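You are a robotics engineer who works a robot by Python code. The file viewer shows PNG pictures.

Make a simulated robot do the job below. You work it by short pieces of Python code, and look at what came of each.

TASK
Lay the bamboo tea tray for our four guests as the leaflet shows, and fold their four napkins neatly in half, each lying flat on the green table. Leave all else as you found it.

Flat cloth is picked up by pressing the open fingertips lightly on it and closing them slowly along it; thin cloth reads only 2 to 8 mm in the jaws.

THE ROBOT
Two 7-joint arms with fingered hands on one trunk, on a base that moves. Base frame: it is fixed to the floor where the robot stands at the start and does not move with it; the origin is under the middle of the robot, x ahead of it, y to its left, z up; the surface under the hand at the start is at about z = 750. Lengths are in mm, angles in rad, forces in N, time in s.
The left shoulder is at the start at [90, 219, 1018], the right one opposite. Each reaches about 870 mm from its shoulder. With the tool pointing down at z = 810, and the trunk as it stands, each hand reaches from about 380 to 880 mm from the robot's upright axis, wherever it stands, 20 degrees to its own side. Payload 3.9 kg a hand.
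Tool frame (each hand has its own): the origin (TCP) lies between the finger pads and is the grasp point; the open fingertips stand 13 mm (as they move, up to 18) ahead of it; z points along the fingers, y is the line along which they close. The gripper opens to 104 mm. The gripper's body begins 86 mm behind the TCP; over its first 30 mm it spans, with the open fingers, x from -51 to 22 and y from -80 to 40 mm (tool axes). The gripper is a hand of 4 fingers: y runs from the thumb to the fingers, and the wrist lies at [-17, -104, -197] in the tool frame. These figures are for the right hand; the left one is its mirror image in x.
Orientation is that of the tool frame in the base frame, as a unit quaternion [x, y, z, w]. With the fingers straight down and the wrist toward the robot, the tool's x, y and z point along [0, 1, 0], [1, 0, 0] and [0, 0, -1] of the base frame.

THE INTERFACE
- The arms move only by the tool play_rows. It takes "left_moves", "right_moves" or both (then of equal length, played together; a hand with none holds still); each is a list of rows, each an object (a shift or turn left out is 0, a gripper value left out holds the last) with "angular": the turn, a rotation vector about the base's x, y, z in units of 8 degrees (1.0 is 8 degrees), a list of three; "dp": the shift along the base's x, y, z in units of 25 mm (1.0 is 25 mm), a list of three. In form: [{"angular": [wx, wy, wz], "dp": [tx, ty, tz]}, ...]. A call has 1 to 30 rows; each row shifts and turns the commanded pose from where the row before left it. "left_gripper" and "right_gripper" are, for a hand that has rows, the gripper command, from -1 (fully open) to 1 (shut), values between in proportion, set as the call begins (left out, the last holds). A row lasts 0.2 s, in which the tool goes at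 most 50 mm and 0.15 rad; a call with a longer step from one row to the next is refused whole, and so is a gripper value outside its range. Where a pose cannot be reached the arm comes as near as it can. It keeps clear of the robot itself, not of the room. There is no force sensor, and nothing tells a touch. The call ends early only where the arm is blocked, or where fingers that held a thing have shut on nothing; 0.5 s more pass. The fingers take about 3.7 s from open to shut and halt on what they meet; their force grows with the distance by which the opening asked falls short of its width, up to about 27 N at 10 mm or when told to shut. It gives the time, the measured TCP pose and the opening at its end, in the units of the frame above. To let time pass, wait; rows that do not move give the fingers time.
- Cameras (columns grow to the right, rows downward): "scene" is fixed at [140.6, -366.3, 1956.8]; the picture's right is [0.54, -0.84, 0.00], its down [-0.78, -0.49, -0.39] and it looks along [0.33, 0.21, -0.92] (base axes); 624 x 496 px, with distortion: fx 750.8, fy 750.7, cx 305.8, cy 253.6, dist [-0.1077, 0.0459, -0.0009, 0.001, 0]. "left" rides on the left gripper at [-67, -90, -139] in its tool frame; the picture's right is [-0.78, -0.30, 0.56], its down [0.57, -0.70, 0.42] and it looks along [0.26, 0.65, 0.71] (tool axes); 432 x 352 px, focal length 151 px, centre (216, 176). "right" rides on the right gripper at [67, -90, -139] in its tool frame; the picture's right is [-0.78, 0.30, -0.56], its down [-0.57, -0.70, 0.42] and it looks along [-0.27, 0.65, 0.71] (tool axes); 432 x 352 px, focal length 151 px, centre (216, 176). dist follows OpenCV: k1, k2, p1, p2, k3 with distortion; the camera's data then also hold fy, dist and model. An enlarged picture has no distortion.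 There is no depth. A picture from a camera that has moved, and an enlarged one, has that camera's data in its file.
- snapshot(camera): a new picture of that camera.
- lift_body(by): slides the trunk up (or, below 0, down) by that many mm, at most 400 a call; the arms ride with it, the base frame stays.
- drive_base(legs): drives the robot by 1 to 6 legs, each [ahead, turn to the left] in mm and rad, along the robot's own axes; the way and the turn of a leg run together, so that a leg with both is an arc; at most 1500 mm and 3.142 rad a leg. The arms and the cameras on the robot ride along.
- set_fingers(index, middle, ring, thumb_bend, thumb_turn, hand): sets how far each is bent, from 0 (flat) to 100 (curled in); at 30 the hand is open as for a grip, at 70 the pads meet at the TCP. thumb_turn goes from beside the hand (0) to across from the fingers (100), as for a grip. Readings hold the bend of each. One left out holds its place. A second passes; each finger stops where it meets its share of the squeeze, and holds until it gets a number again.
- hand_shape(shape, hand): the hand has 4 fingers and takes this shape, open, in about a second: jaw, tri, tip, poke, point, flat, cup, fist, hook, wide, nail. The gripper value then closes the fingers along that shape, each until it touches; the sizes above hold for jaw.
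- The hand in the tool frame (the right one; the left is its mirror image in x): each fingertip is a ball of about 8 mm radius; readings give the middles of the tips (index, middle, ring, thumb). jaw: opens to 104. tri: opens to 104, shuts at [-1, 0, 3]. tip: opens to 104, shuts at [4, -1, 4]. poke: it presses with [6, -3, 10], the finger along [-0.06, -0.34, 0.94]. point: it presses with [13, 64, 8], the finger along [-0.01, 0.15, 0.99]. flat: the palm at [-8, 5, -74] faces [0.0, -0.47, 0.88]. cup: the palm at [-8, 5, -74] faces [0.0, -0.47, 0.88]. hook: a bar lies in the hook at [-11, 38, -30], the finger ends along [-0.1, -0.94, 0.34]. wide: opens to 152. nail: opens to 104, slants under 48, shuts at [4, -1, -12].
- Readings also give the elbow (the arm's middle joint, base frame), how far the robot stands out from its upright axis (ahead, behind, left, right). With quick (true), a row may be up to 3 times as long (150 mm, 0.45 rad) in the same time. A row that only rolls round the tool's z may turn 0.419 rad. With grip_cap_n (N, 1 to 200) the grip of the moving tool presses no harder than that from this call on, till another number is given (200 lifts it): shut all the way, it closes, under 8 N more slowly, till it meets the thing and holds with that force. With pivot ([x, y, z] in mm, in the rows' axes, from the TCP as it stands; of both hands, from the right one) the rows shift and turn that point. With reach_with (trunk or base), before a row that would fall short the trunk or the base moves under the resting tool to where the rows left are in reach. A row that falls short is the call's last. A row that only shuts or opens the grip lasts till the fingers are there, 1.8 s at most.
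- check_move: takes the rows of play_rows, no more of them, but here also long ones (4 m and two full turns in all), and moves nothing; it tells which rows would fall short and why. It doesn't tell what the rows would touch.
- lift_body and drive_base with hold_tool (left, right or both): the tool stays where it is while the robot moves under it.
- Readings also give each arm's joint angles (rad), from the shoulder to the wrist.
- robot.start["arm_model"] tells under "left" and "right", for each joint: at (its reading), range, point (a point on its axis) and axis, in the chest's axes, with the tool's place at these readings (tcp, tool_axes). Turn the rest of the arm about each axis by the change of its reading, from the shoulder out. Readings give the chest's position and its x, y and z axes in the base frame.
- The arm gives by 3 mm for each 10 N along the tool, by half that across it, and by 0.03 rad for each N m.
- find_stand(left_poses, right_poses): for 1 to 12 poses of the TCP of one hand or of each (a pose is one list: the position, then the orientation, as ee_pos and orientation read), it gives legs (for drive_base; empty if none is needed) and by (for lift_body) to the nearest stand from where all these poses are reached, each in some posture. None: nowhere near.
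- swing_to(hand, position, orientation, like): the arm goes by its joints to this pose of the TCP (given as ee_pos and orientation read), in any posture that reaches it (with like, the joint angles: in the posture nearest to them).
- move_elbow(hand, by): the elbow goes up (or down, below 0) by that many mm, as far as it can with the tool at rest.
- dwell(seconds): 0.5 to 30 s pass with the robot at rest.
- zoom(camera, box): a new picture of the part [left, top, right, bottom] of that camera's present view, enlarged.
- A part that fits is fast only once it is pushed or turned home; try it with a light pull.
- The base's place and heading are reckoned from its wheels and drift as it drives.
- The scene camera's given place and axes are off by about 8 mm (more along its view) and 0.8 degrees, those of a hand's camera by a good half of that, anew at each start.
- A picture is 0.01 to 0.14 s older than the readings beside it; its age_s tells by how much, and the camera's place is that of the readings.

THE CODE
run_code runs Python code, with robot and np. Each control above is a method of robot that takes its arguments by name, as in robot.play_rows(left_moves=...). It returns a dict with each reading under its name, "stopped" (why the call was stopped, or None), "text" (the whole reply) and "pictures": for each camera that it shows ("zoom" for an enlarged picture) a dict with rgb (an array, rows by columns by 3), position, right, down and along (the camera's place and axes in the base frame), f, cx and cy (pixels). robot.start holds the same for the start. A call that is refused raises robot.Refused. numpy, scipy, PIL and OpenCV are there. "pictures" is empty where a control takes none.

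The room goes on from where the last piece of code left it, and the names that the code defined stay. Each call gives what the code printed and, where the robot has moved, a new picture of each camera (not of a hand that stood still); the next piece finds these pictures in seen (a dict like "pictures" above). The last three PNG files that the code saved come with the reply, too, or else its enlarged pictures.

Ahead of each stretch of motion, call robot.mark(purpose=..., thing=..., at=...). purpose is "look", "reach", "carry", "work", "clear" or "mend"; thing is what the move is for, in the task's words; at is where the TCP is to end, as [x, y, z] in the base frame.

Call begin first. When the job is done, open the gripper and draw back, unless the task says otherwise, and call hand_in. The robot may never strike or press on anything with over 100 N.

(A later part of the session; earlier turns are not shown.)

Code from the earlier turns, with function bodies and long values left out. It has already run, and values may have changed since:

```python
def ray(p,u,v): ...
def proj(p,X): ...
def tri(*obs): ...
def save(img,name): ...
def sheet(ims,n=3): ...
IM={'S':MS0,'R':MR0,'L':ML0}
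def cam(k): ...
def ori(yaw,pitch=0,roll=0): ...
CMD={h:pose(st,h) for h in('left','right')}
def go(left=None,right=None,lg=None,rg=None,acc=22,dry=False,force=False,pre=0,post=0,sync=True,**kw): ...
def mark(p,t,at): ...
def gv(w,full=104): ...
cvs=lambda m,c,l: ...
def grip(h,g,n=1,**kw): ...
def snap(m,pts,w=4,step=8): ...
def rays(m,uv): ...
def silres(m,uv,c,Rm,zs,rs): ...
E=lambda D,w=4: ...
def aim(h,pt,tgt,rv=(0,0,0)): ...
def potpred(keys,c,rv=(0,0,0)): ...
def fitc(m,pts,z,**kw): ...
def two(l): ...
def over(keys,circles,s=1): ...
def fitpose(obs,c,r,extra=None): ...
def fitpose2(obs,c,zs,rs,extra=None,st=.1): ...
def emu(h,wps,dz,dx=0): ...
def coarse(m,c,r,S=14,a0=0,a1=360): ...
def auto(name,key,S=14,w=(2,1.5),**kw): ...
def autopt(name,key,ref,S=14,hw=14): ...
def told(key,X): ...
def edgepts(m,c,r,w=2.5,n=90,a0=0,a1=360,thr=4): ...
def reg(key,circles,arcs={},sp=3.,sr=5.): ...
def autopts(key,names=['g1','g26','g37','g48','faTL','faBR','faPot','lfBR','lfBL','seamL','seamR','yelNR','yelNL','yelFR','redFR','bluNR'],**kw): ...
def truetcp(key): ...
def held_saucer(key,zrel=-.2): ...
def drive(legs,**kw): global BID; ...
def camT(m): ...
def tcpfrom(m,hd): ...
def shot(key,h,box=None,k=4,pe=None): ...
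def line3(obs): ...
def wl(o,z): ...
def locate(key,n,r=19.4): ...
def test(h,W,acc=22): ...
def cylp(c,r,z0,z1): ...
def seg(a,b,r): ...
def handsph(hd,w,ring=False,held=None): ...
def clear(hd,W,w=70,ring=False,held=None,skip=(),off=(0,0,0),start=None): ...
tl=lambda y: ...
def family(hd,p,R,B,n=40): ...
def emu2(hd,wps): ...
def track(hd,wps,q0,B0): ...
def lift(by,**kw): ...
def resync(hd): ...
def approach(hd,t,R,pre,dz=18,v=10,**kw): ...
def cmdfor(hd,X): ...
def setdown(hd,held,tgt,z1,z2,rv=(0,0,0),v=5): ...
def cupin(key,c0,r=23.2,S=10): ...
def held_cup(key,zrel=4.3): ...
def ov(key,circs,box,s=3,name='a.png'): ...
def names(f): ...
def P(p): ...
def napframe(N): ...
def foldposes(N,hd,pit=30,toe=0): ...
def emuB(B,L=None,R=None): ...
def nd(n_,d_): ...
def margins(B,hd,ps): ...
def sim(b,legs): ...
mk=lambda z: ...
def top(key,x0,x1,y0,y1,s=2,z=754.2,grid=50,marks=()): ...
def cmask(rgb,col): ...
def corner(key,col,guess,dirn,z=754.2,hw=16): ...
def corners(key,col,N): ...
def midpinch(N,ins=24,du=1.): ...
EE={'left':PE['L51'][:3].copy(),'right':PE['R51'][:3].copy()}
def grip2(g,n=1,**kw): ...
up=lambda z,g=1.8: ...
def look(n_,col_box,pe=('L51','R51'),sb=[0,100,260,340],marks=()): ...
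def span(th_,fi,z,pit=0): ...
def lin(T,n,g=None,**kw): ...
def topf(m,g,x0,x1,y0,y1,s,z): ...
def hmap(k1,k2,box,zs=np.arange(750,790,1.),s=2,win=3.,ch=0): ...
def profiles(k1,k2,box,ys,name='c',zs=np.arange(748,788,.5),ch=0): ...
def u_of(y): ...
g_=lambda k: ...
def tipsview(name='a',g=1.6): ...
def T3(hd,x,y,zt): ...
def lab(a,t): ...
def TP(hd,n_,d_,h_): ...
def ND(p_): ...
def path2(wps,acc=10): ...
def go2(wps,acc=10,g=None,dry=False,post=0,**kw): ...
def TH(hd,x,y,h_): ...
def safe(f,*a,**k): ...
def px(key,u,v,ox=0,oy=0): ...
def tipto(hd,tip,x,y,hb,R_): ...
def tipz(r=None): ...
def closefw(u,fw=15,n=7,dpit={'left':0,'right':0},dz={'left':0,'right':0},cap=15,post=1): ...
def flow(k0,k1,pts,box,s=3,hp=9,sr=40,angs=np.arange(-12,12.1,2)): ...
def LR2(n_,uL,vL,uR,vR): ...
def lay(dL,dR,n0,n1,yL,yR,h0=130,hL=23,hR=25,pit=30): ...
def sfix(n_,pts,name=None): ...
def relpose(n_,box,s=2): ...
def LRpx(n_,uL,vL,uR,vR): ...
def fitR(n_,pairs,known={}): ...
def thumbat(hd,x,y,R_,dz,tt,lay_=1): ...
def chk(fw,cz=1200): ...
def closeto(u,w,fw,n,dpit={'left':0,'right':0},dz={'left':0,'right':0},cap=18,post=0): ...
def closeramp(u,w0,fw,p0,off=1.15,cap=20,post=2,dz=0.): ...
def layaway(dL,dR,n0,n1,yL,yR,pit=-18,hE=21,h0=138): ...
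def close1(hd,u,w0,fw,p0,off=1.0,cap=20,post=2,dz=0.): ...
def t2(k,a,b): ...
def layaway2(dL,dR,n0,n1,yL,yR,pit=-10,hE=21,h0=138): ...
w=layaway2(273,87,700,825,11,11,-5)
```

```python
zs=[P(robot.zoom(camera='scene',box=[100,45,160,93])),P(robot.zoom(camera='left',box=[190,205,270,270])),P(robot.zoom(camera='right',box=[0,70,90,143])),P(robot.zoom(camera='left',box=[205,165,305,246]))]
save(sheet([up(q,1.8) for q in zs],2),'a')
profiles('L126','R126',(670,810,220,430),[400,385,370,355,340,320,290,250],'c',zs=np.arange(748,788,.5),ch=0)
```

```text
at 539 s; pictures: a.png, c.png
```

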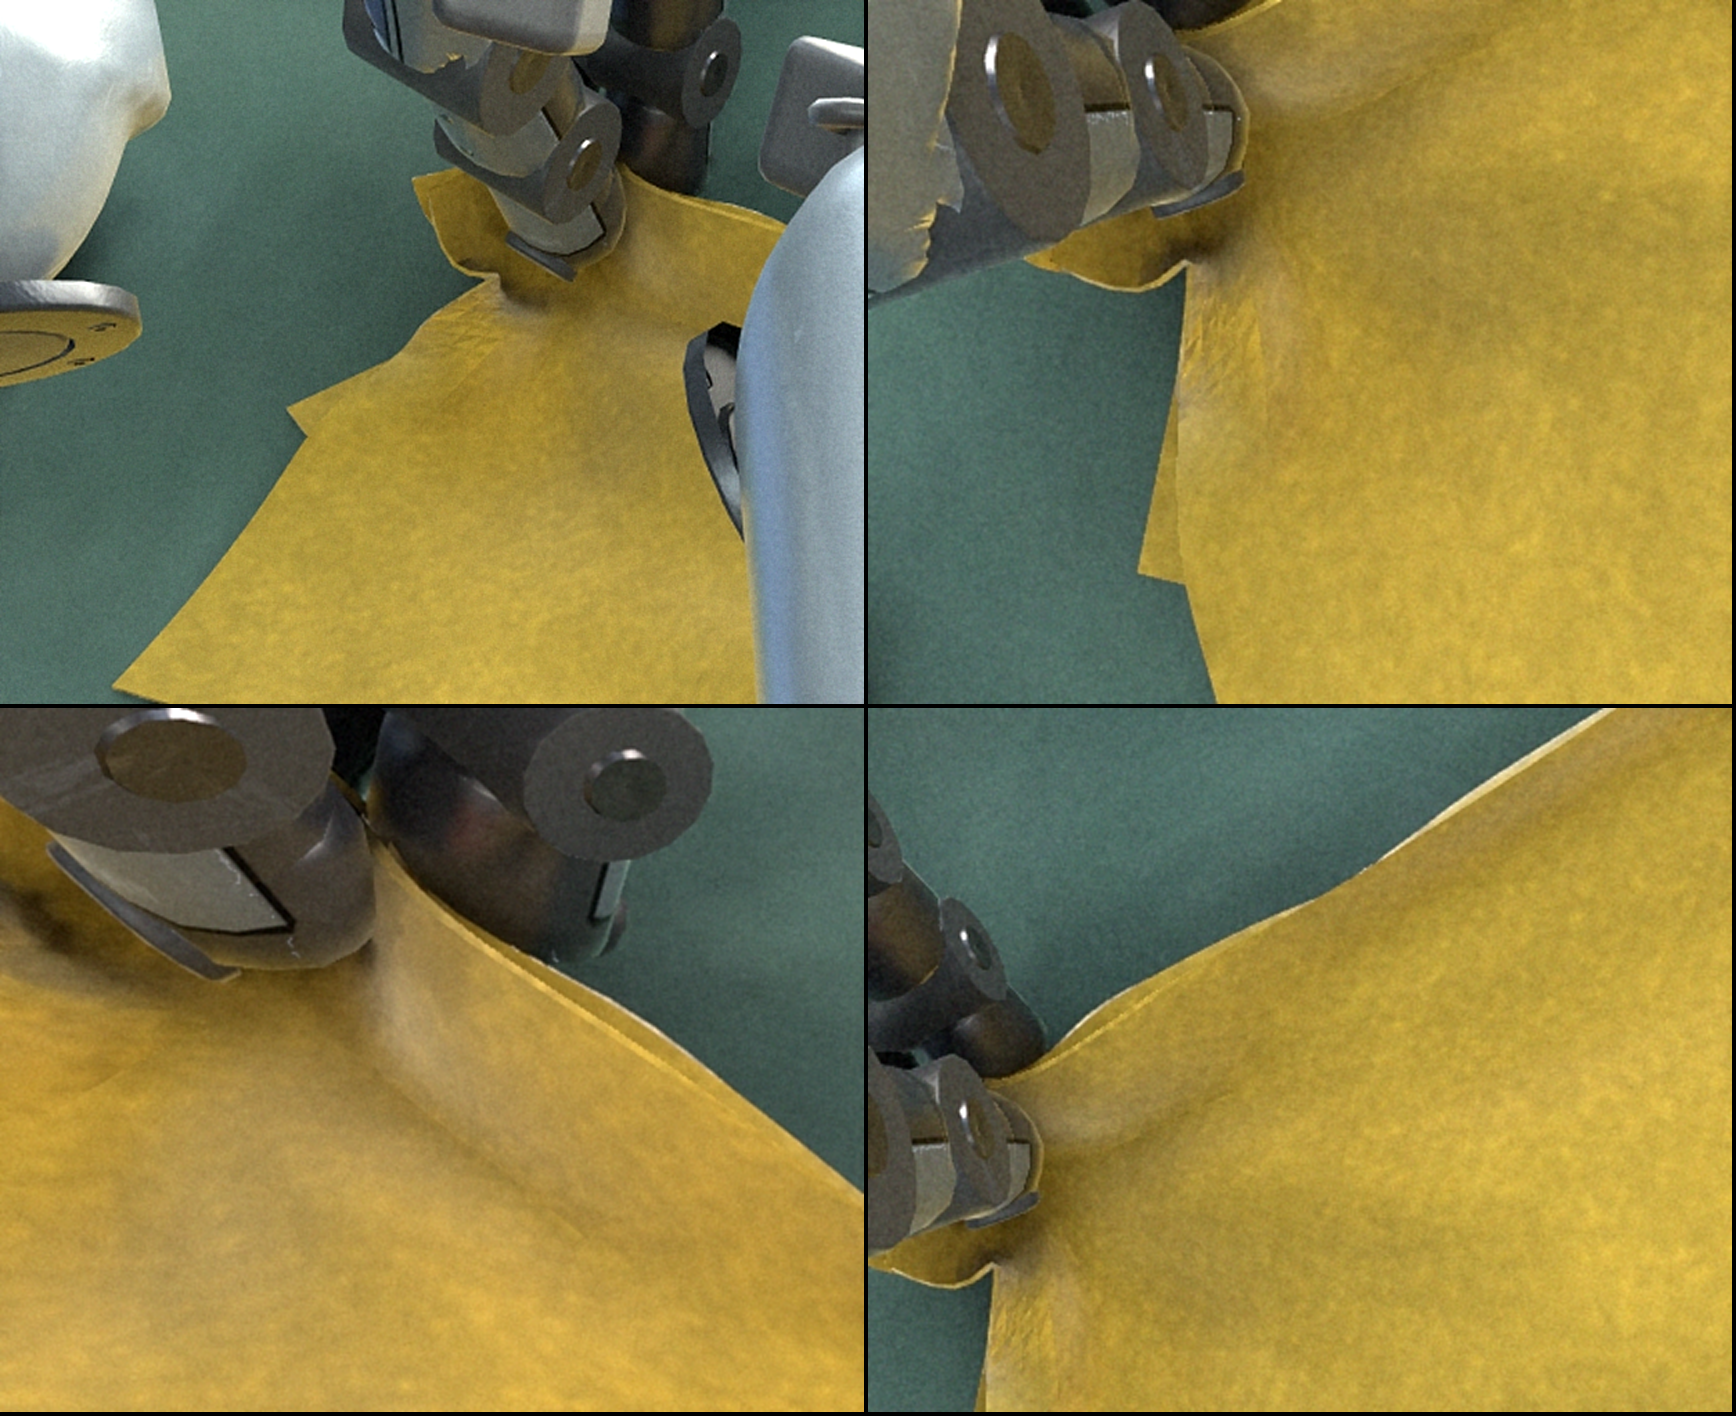

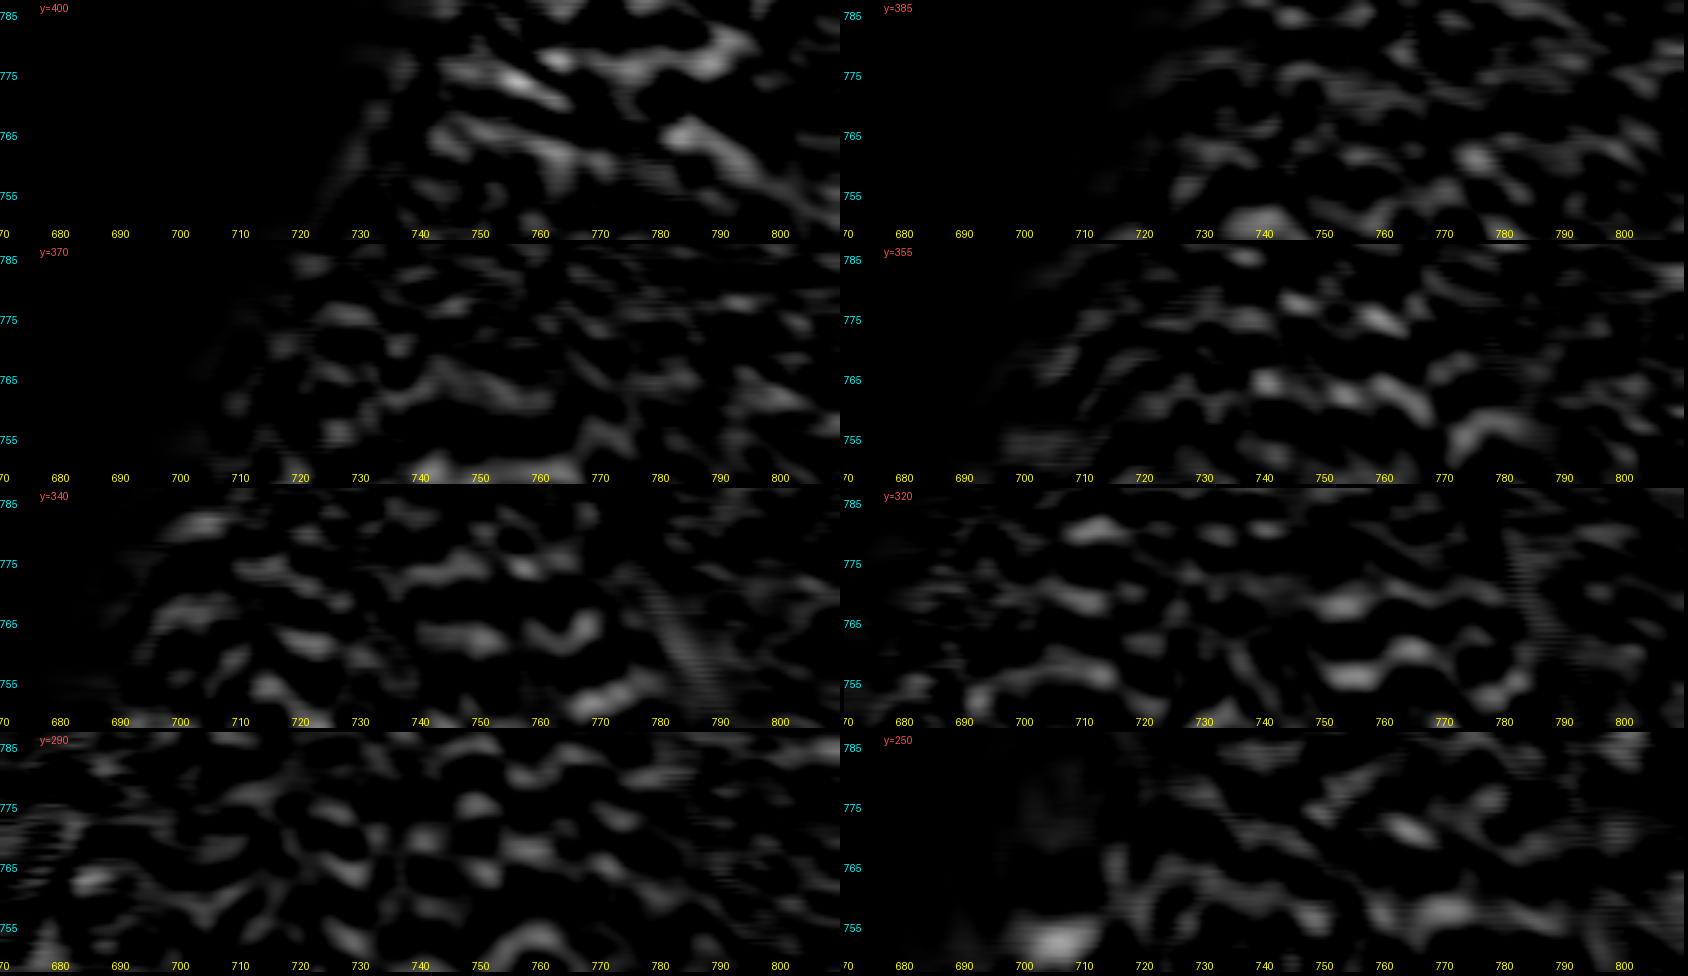

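```python
p0=CMD['left'][0];ttL=np.array([0,-51,3.])
RL=ori(8,10);qL=thumbat('left',690,412,RL,34,ttL,1)
WL=[(p0+[0,0,5],ori(11,-4),2.5,0),(p0+[-3,0,30],ori(11,0),8,10),(qL,RL,12,0)]
mark('clear','yellow napkin',qL.tolist())
safe(lambda:go(left=WL,lg=gv(84),pre=4,post=1))
tipz()
look(127,(560,920,130,490),pe=('L92','R92'),sb=[50,20,290,210])
zs=[P(robot.zoom(camera='scene',box=[100,45,160,93])),P(robot.zoom(camera='right',box=[0,70,110,160]))]
save(sheet([up(q,1.8) for q in zs],2),'c')
```

```text
16 rows
t=543.4 stopped=None
 left [749.8 424.1 808.8] yaw 8.1 err [ 1.   1.6 -0.3] rot [-4.  1.  1.] gap 84.2 bend [38. 38. 95. 37. 99.] elbow [ 388.  609. 1178.] q [1.48, 0.39, -2.08, 1.23, 0.59, -0.7, 1.98]
 right [809.2 229.5 775. ] yaw 11.2 err [1.7 0.6 0.3] rot [ 1. -8.  4.] gap 0.0 bend [ 71.  73. 100.  66. 100.] elbow [ 425.   43. 1077.] q [0.93, 0.64, -1.15, 1.03, 0.83, -0.78, 0.75] 
 base [47.4, 318.1, 0.172] chest [53.8, 319.0, 1200.9]
left tips(index,middle,thumb) true [[790.2, 416.8, 815.7], [788.2, 437.8, 815.1], [691.1, 413.2, 799.9]]
right tips(index,middle,thumb) true [[797.3, 232.7, 772.2], [798.9, 213.7, 774.2], [786.7, 222.5, 774.9]]
at 544 s; pictures: scene, left, a.png, b.png, c.png
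```

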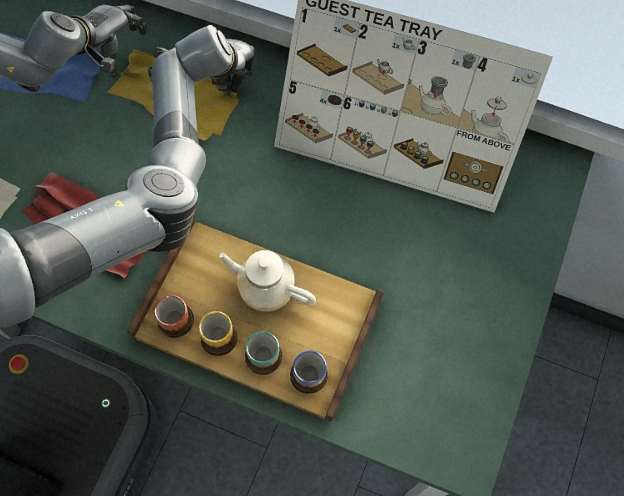

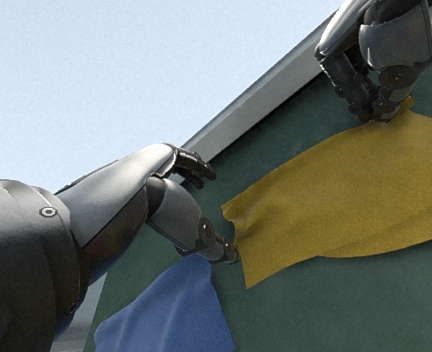

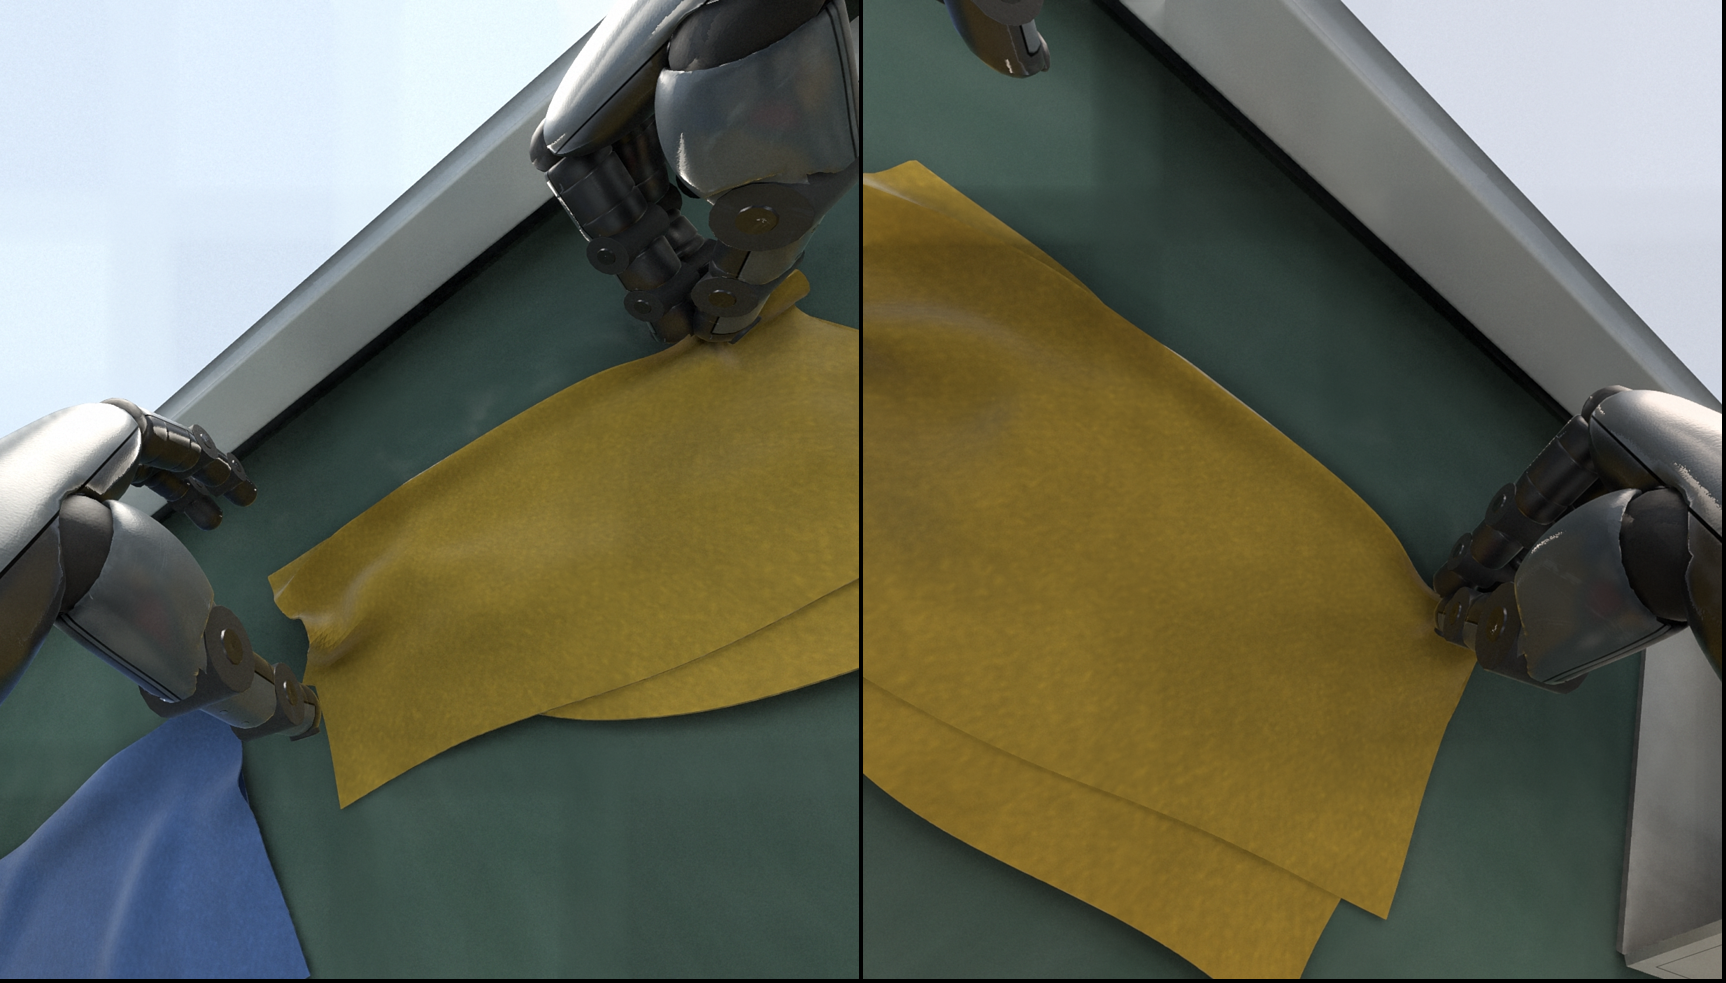

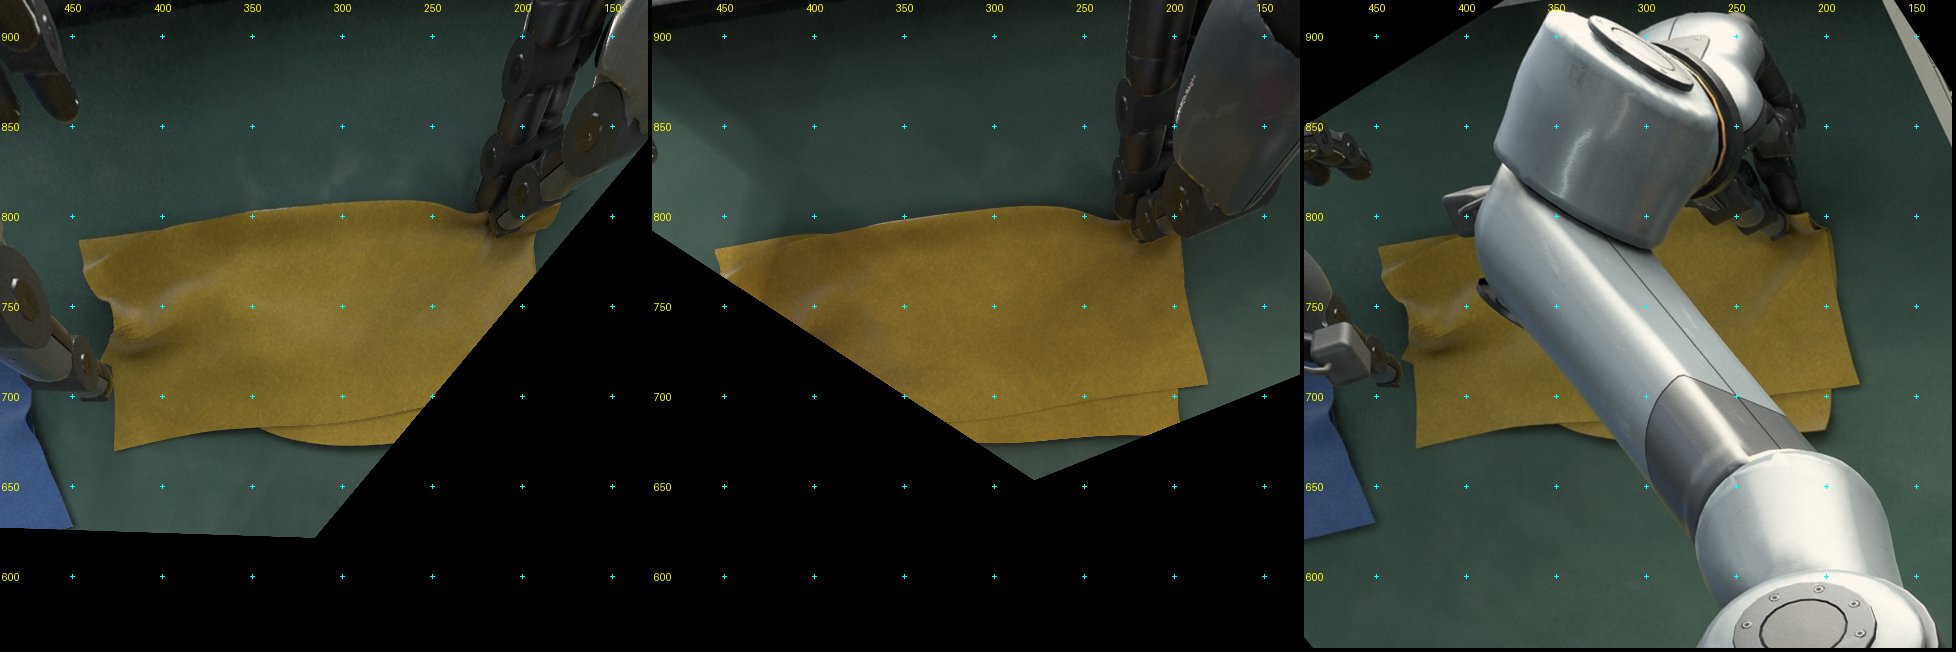

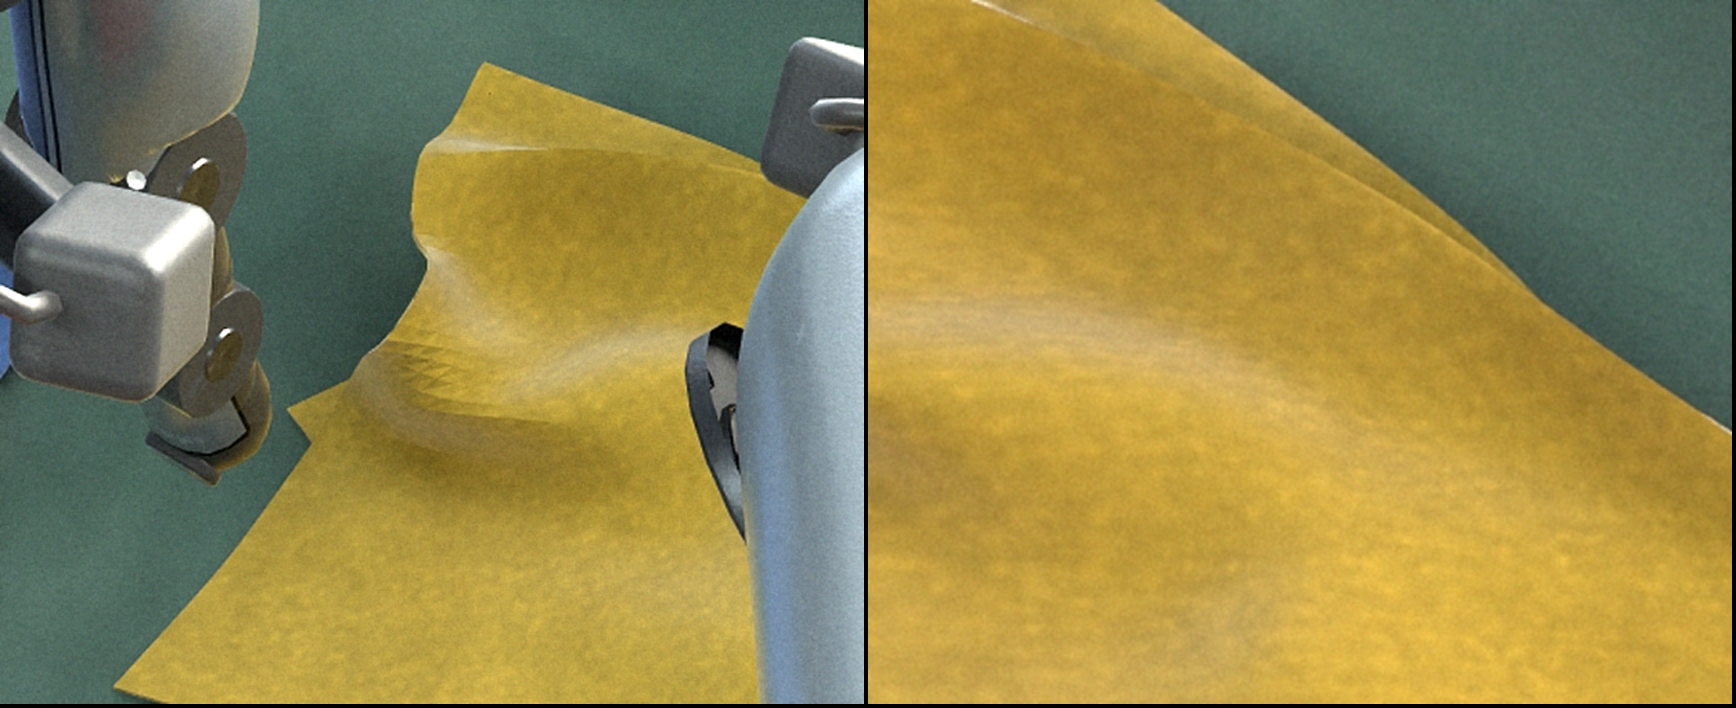

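```python
def twotip(hd,th,fi,zt,zf,w):
    """pose that puts the thumb tip centre at th (true xy) height zt and the fingers' midpoint toward fi at height zf; w opening"""
    sp=w+16;yaw=np.degrees(np.arctan2(fi[1]-th[1],fi[0]-th[0]))
    zth=2.8 if w<=86 else 2.8-(w-86)*.1;zfi=4.2 if w<=86 else 4.2-(w-86)*.04
    pit=np.degrees((zf-zt+zfi-zth)/sp);R_=ori(yaw,pit)
    tt_=np.array([0,-sp/2-.3,zth]);p_=np.array([th[0],th[1],zt])-R_.apply(tt_)-EE[hd]
    if hd=='left': p_[2]+=.7
    return p_,R_
pa,Ra=twotip('left',(721,432.5),(773,419),772,778,38)
print(pa,Ra.as_euler('zyx',degrees=True))
WL=[(pa+[-3,0,22],Ra,9,6),(pa,Ra,6,0)]
mark('mend','yellow napkin',pa.tolist())
safe(lambda:go(left=WL,lg=gv(38),pre=0,post=2))
tipz()
look(128,(640,820,340,480),pe=('L92','R92'),sb=[50,20,290,210])
zs=[P(robot.zoom(camera='scene',box=[100,45,160,93])),P(robot.zoom(camera='left',box=[185,195,275,268]))]
save(sheet([up(q,1.8) for q in zs],2),'c')
```

```text
[756.4 429.4 777.5] [-75.3   7.6 178. ]
21 rows
t=547.9 stopped=None
 left [757.1 431.6 777.4] yaw -14.6 err [ 0.7  2.2 -0.1] rot [-7. -1. -1.] gap 37.5 bend [ 55.  55.  95.  57. 100.] elbow [ 379.  622. 1151.] q [1.38, 0.41, -2.09, 1.03, 0.45, -0.25, 1.74]
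 right [809.2 229.2 774.7] yaw 11.2 err [ 1.7  0.3 -0. ] rot [ 1. -8.  4.] gap 0.0 bend [ 71.  73. 100.  66. 100.] elbow [ 425.   43. 1077.] q [0.93, 0.64, -1.15, 1.03, 0.83, -0.78, 0.75] 
 base [47.4, 318.1, 0.172] chest [54.1, 318.6, 1200.8]
left tips(index,middle,thumb) true [[771.4, 412.5, 779.2], [776.4, 431.9, 778.6], [720.6, 434.9, 771.7]]
right tips(index,middle,thumb) true [[797.3, 232.4, 771.9], [798.9, 213.4, 773.9], [786.7, 222.2, 774.6]]
at 548 s; pictures: scene, left, a.png, b.png, c.png
```

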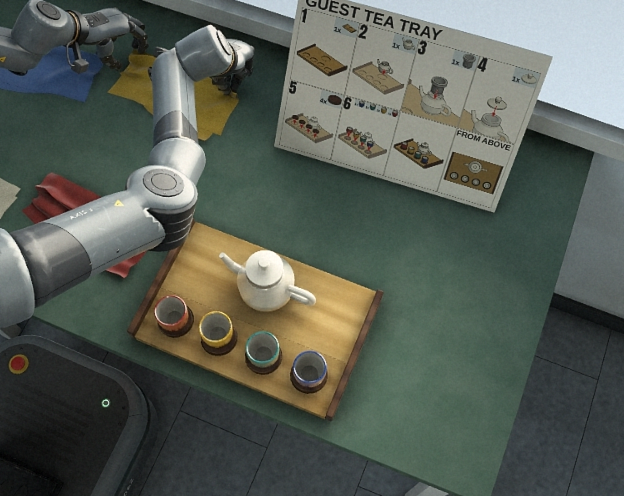

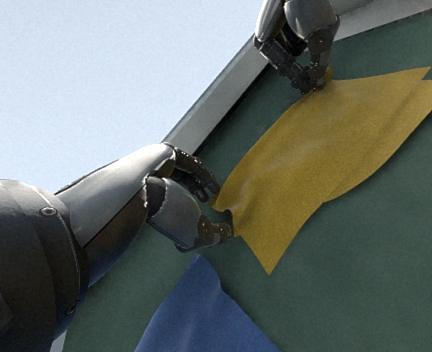

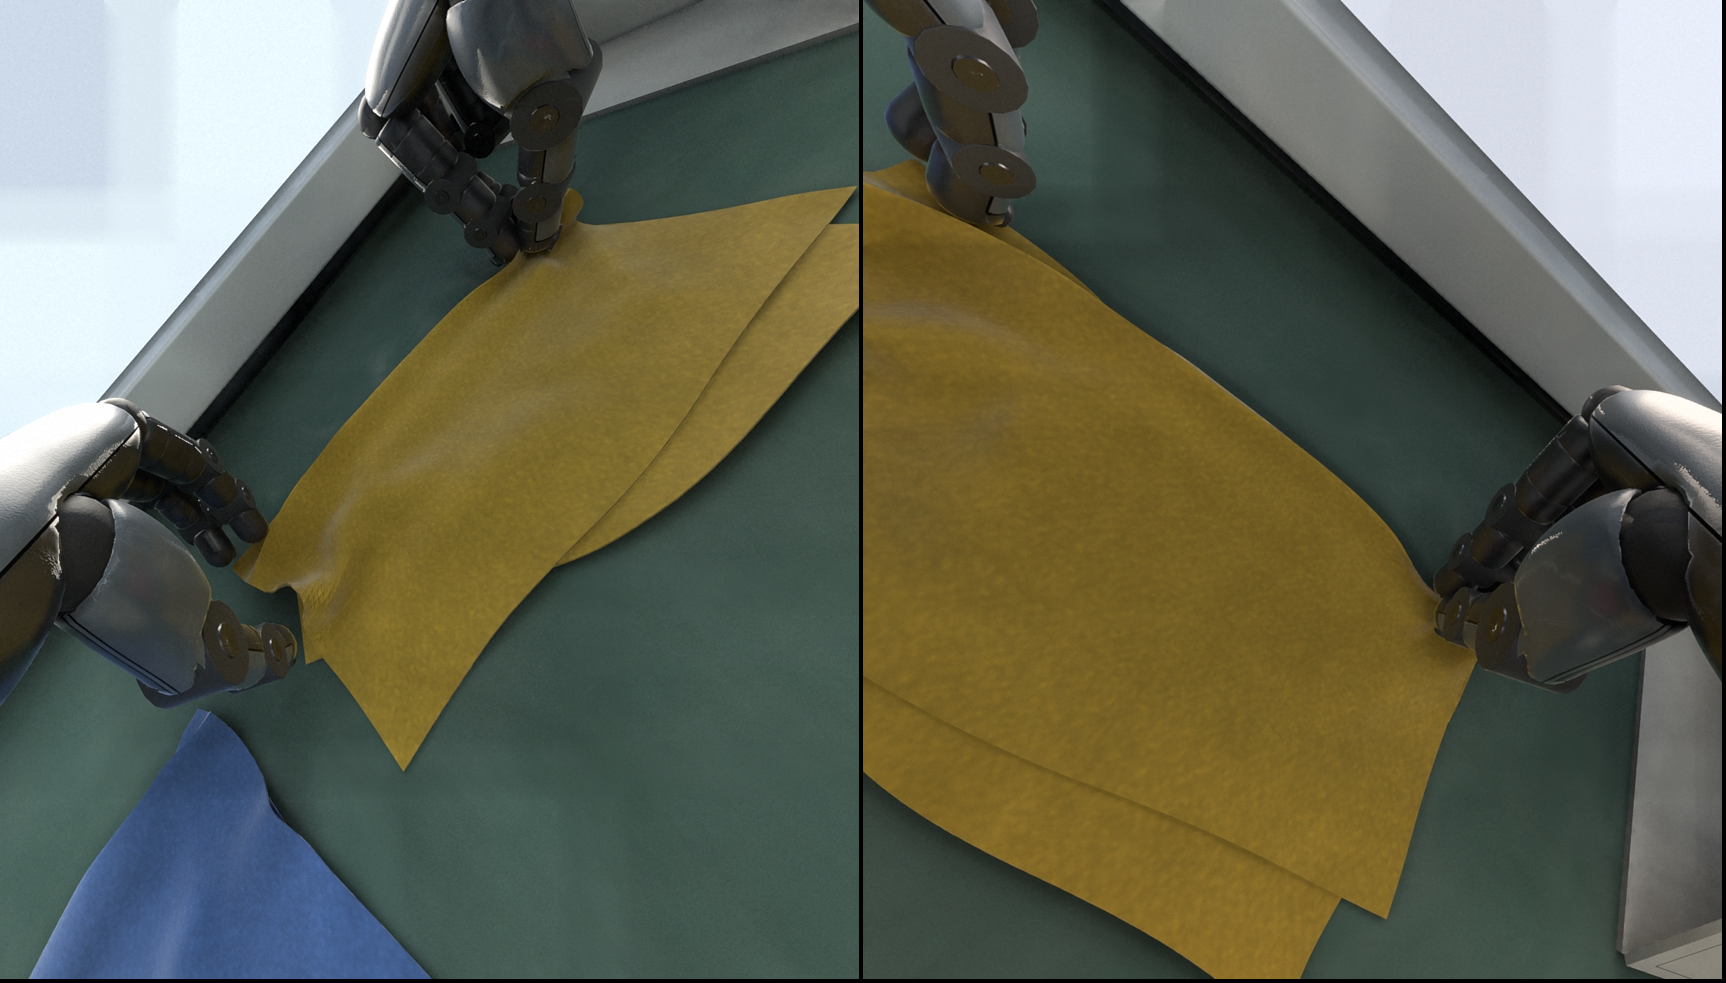

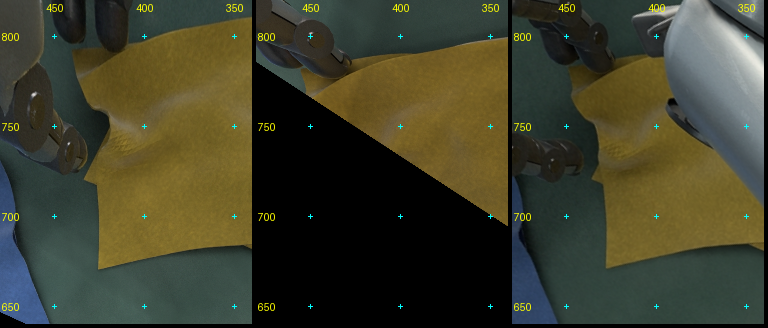

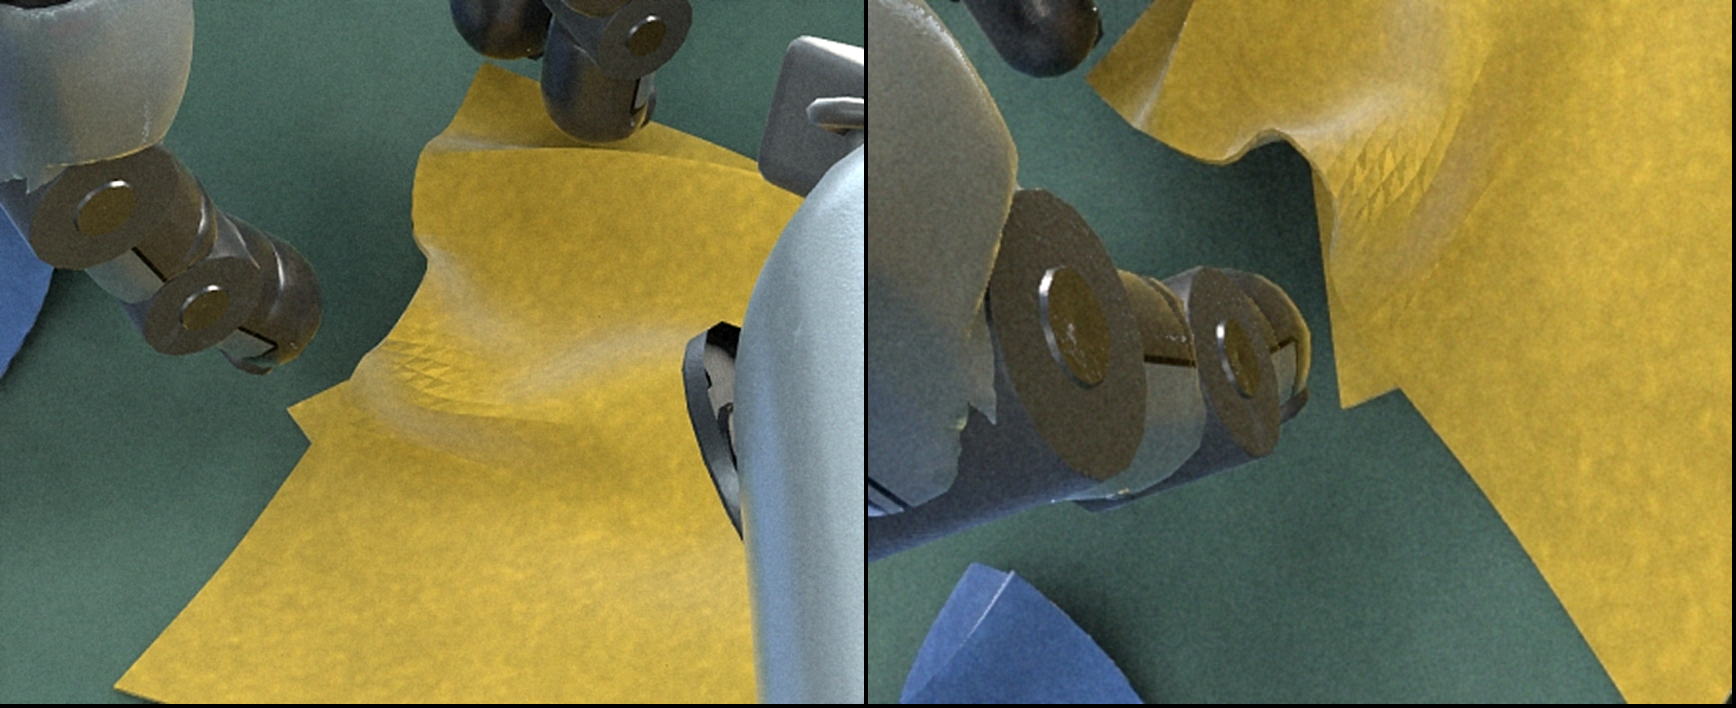

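```python
zS,zL=zs
def zp(z,x,y): 
    hh,ww=z['rgb'].shape[:2];return x/864*ww,y/704*hh
def Lpix(x,y):
    # zoom px -> L128 mosaic px through the ray
    u_,v_=zp(zL,x,y);xn=(u_-zL['cx'])/zL['f'];yn=(v_-zL['cy'])/zL['f']
    d=np.array(zL['right'])*xn+np.array(zL['down'])*yn+np.array(zL['along']);m=IM['L128']
    return d,m
m=IM['L128'];print({k:(v if k!='rgb' else v.shape) for k,v in m.items()});print({k:v for k,v in zL.items() if k!='rgb'})
def toL(x,y):
    u_,v_=zp(zL,x,y);return (u_-zL['cx'])/zL['f']*m['f']+m['cx'],(v_-zL['cy'])/zL['f']*m['f']+m['cy']
for nm,a,b in[('B',(219,77),(486,63)),('A',(272,128),(428,148)),('kink',(367,162),(416,238)),('kink2',(430,140),(424,262)),('BL',(474,408),(288,408)),('cross',(530,390),(311,442))]:
    X,e=tri((m,*toL(*a)),(zS,*zp(zS,*b)));print(nm,X.round(1),e)
```

```text
{'position': array([635.3, 395.2, 902.4]), 'right': array([-0.4, -0.7, -0.6]), 'down': array([-0.5,  0.7, -0.5]), 'along': array([ 0.8,  0.1, -0.6]), 'f': 604.8, 'cx': 864.0, 'cy': 704.0, 'rgb': (1408, 1728, 3), 'cam': 'left', 'tp': array([757.3, 431.7, 777.8]), 'tR': Rotation.from_matrix(array([[ 0.3,  1. ,  0.1],
                            [ 1. , -0.3, -0. ],
                            [-0. ,  0.1, -1. ]])), 'base': 0, 'tips': array([[ -9. ,  26.8,   3.7],
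       [ 11.1,  26.6,   4.2],
       [ 30.3,  -6.9, -53.2],
       [  0. , -28.5,   3.5]]), 'q': array([ 1.4,  0.4, -2.1,  1. ,  0.5, -0.2,  1.7])}
{'position': array([635.3, 395.2, 902.4]), 'right': array([-0.4, -0.7, -0.6]), 'down': array([-0.5,  0.7, -0.5]), 'along': array([ 0.8,  0.1, -0.6]), 'f': 725.7, 'cx': 148.8, 'cy': -90.4, 'age_s': 0.035}
B [759.4 431.3 779.3] [6.0, 6.0]
A [743.  427.7 782.4] [6.8, 6.8]
kink [733.7 422.9 777. ] [6.9, 6.9]
kink2 [729.3 416.6 779. ] [5.7, 5.7]
BL [716.2 436.  752.2] [8.5, 8.5]
cross [714.7 430.9 749.3] [8.3, 8.3]
at 548 s; pictures: none, as the robot has not moved
```

```python
mS=IM['S128']
def toS(x,y):
    u_,v_=zp(zS,x,y);return (u_-zS['cx'])/zS['f']*mS['f']+mS['cx'],(v_-zS['cy'])/zS['f']*mS['f']+mS['cy']
print({k:(v if k!='rgb' else v.shape) for k,v in mS.items()})
```

```text
{'position': array([ 140.6, -366.3, 1956.8]), 'right': array([ 0.5, -0.8,  0. ]), 'down': array([-0.8, -0.5, -0.4]), 'along': array([ 0.3,  0.2, -0.9]), 'f': 2924.25, 'cx': 1019.5595233989724, 'cy': 929.5034744973618, 'rgb': (761, 960, 3), 'cam': 'scene'}
at 548 s; pictures: none, as the robot has not moved
```

```python
cL,cS=cam('L128'),cam('S128')
zS_=zS
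def toS(x,y):
    o,d=ray(zS,*zp(zS,x,y));return proj(IM['S128'],np.array([o+d*1000]))[0]
for nm,a,b in[('B',(219,77),(486,63)),('A',(272,128),(428,148)),('kink',(367,162),(416,238)),('kink2',(430,140),(424,262)),('BL',(474,408),(288,408)),('cross',(530,390),(311,442))]:
    X,e=tri((cL,*toL(*a)),(cS,*toS(*b)));print(nm,X.round(1),e)
save(sheet([top(k,700,800,390,460,7,z=755.2,grid=10,marks=[(720.6,434.9)]) for k in('L128','S128')],2),'c')
```

```text
Traceback (most recent call last):
  File "code244", line 6, in <module>
    X,e=tri((cL,*toL(*a)),(cS,*toS(*b)));print(nm,X.round(1),e)
                          ^^^^^^^^^^^^^
TypeError: Value after * must be an iterable, not numpy.float64
at 548 s; pictures: none, as the robot has not moved
```

```python
def toS(x,y):
    o,d=ray(zS,*zp(zS,x,y));return np.ravel(proj(IM['S128'],np.array([o+d*1000])))[:2]
for nm,a,b in[('B',(219,77),(486,63)),('A',(272,128),(428,148)),('kink',(367,162),(416,238)),('kink2',(430,140),(424,262)),('BL',(474,408),(288,408)),('cross',(530,390),(311,442))]:
    X,e=tri((cL,*toL(*a)),(cS,*toS(*b)));print(nm,X.round(1),e)
save(sheet([top(k,700,800,390,460,7,z=755.2,grid=10,marks=[(720.6,434.9)]) for k in('L128','S128')],2),'c')
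```

```text
B [771.4 433.8 774.8] [0.9, 0.9]
A [753.9 429.8 778.2] [0.6, 0.6]
kink [741.4 422.7 776.3] [1.1, 1.1]
kink2 [734.6 414.6 781.5] [2.6, 2.6]
BL [718.1 432.4 759.1] [0.5, 0.5]
cross [714.7 425.6 759.9] [0.7, 0.7]
at 548 s; pictures: c.png
```

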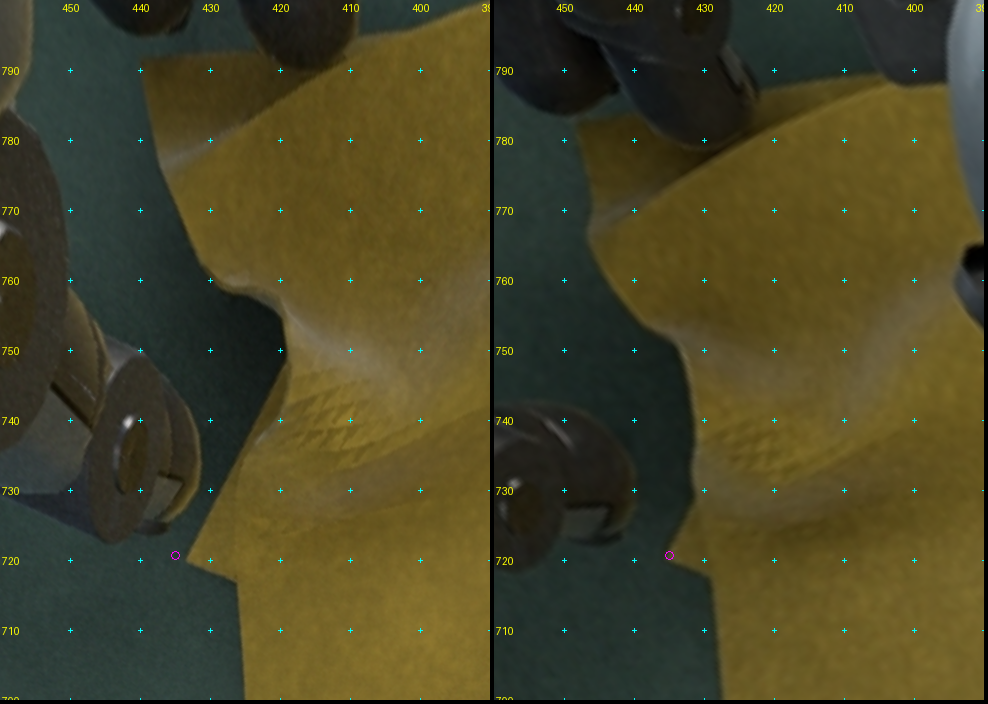

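```python
off=np.array([0.4,-2.2,0])   # the arm's present standing error
pa,Ra=twotip('left',(720.8,430.3),(766,439),770,777,31);pa=pa+off
pb,Rb=twotip('left',(720.8,430.3),(766,439),760.6,762.0,31);pb=pb+off
WL=[(pa+[0,0,4],Ra,6,2),(pb+[0,0,3],Rb,5,1),(pb,Rb,2.5,0)]
mark('mend','yellow napkin',pb.tolist())
safe(lambda:go(left=WL,lg=gv(31)))
tipz()
zs=[P(robot.zoom(camera='scene',box=[100,45,160,93])),P(robot.zoom(camera='left',box=[185,185,275,258]))]
save(sheet([up(q,1.8) for q in zs],2),'c')
```

```text
Traceback (most recent call last):
  File "code246", line 6, in <module>
    safe(lambda:go(left=WL,lg=gv(31)))
    ~~~~^^^^^^^^^^^^^^^^^^^^^^^^^^^^^^
  File "code163", line 3, in safe
    try: return f(*a,**k)
                ~^^^^^^^^
  File "code246", line 6, in <lambda>
    safe(lambda:go(left=WL,lg=gv(31)))
                ~~^^^^^^^^^^^^^^^^^^^
  File "code15", line 22, in go
    assert n<=30,n
           ^^^^^
AssertionError: 34
at 548 s; pictures: none, as the robot has not moved
```

```python
WL=[(pa+[0,0,4],Ra,22,2),(pb+[0,0,3],Rb,7,1),(pb,Rb,2.5,0)]
safe(lambda:go(left=WL,lg=gv(31)))
tipz()
zs=[P(robot.zoom(camera='scene',box=[100,45,160,93])),P(robot.zoom(camera='left',box=[185,185,275,258]))]
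save(sheet([up(q,1.8) for q in zs],2),'c')
```

```text
14 rows
t=551.3 stopped=None
 left [755.1 438.2 765.2] yaw 11.1 err [1.1 2.  1.4] rot [-2.  1.  4.] gap 29.6 bend [ 58.  58.  95.  59. 100.] elbow [ 385.  587. 1143.] q [1.38, 0.29, -2.06, 1.0, 0.82, -0.64, 1.77]
 right [809.  229.1 774.9] yaw 11.2 err [1.5 0.2 0.2] rot [ 1. -8.  4.] gap 0.0 bend [ 71.  73. 100.  66. 100.] elbow [ 425.   42. 1077.] q [0.93, 0.64, -1.15, 1.04, 0.83, -0.78, 0.75] 
 base [47.4, 318.1, 0.172] chest [53.8, 318.5, 1200.3]
left tips(index,middle,thumb) true [[769.8, 431.1, 764.1], [765.9, 449.7, 764.2], [722.6, 430.5, 762.6]]
right tips(index,middle,thumb) true [[797.1, 232.3, 772.1], [798.7, 213.3, 774.1], [786.5, 222.1, 774.8]]
at 551 s; pictures: scene, left, c.png
```

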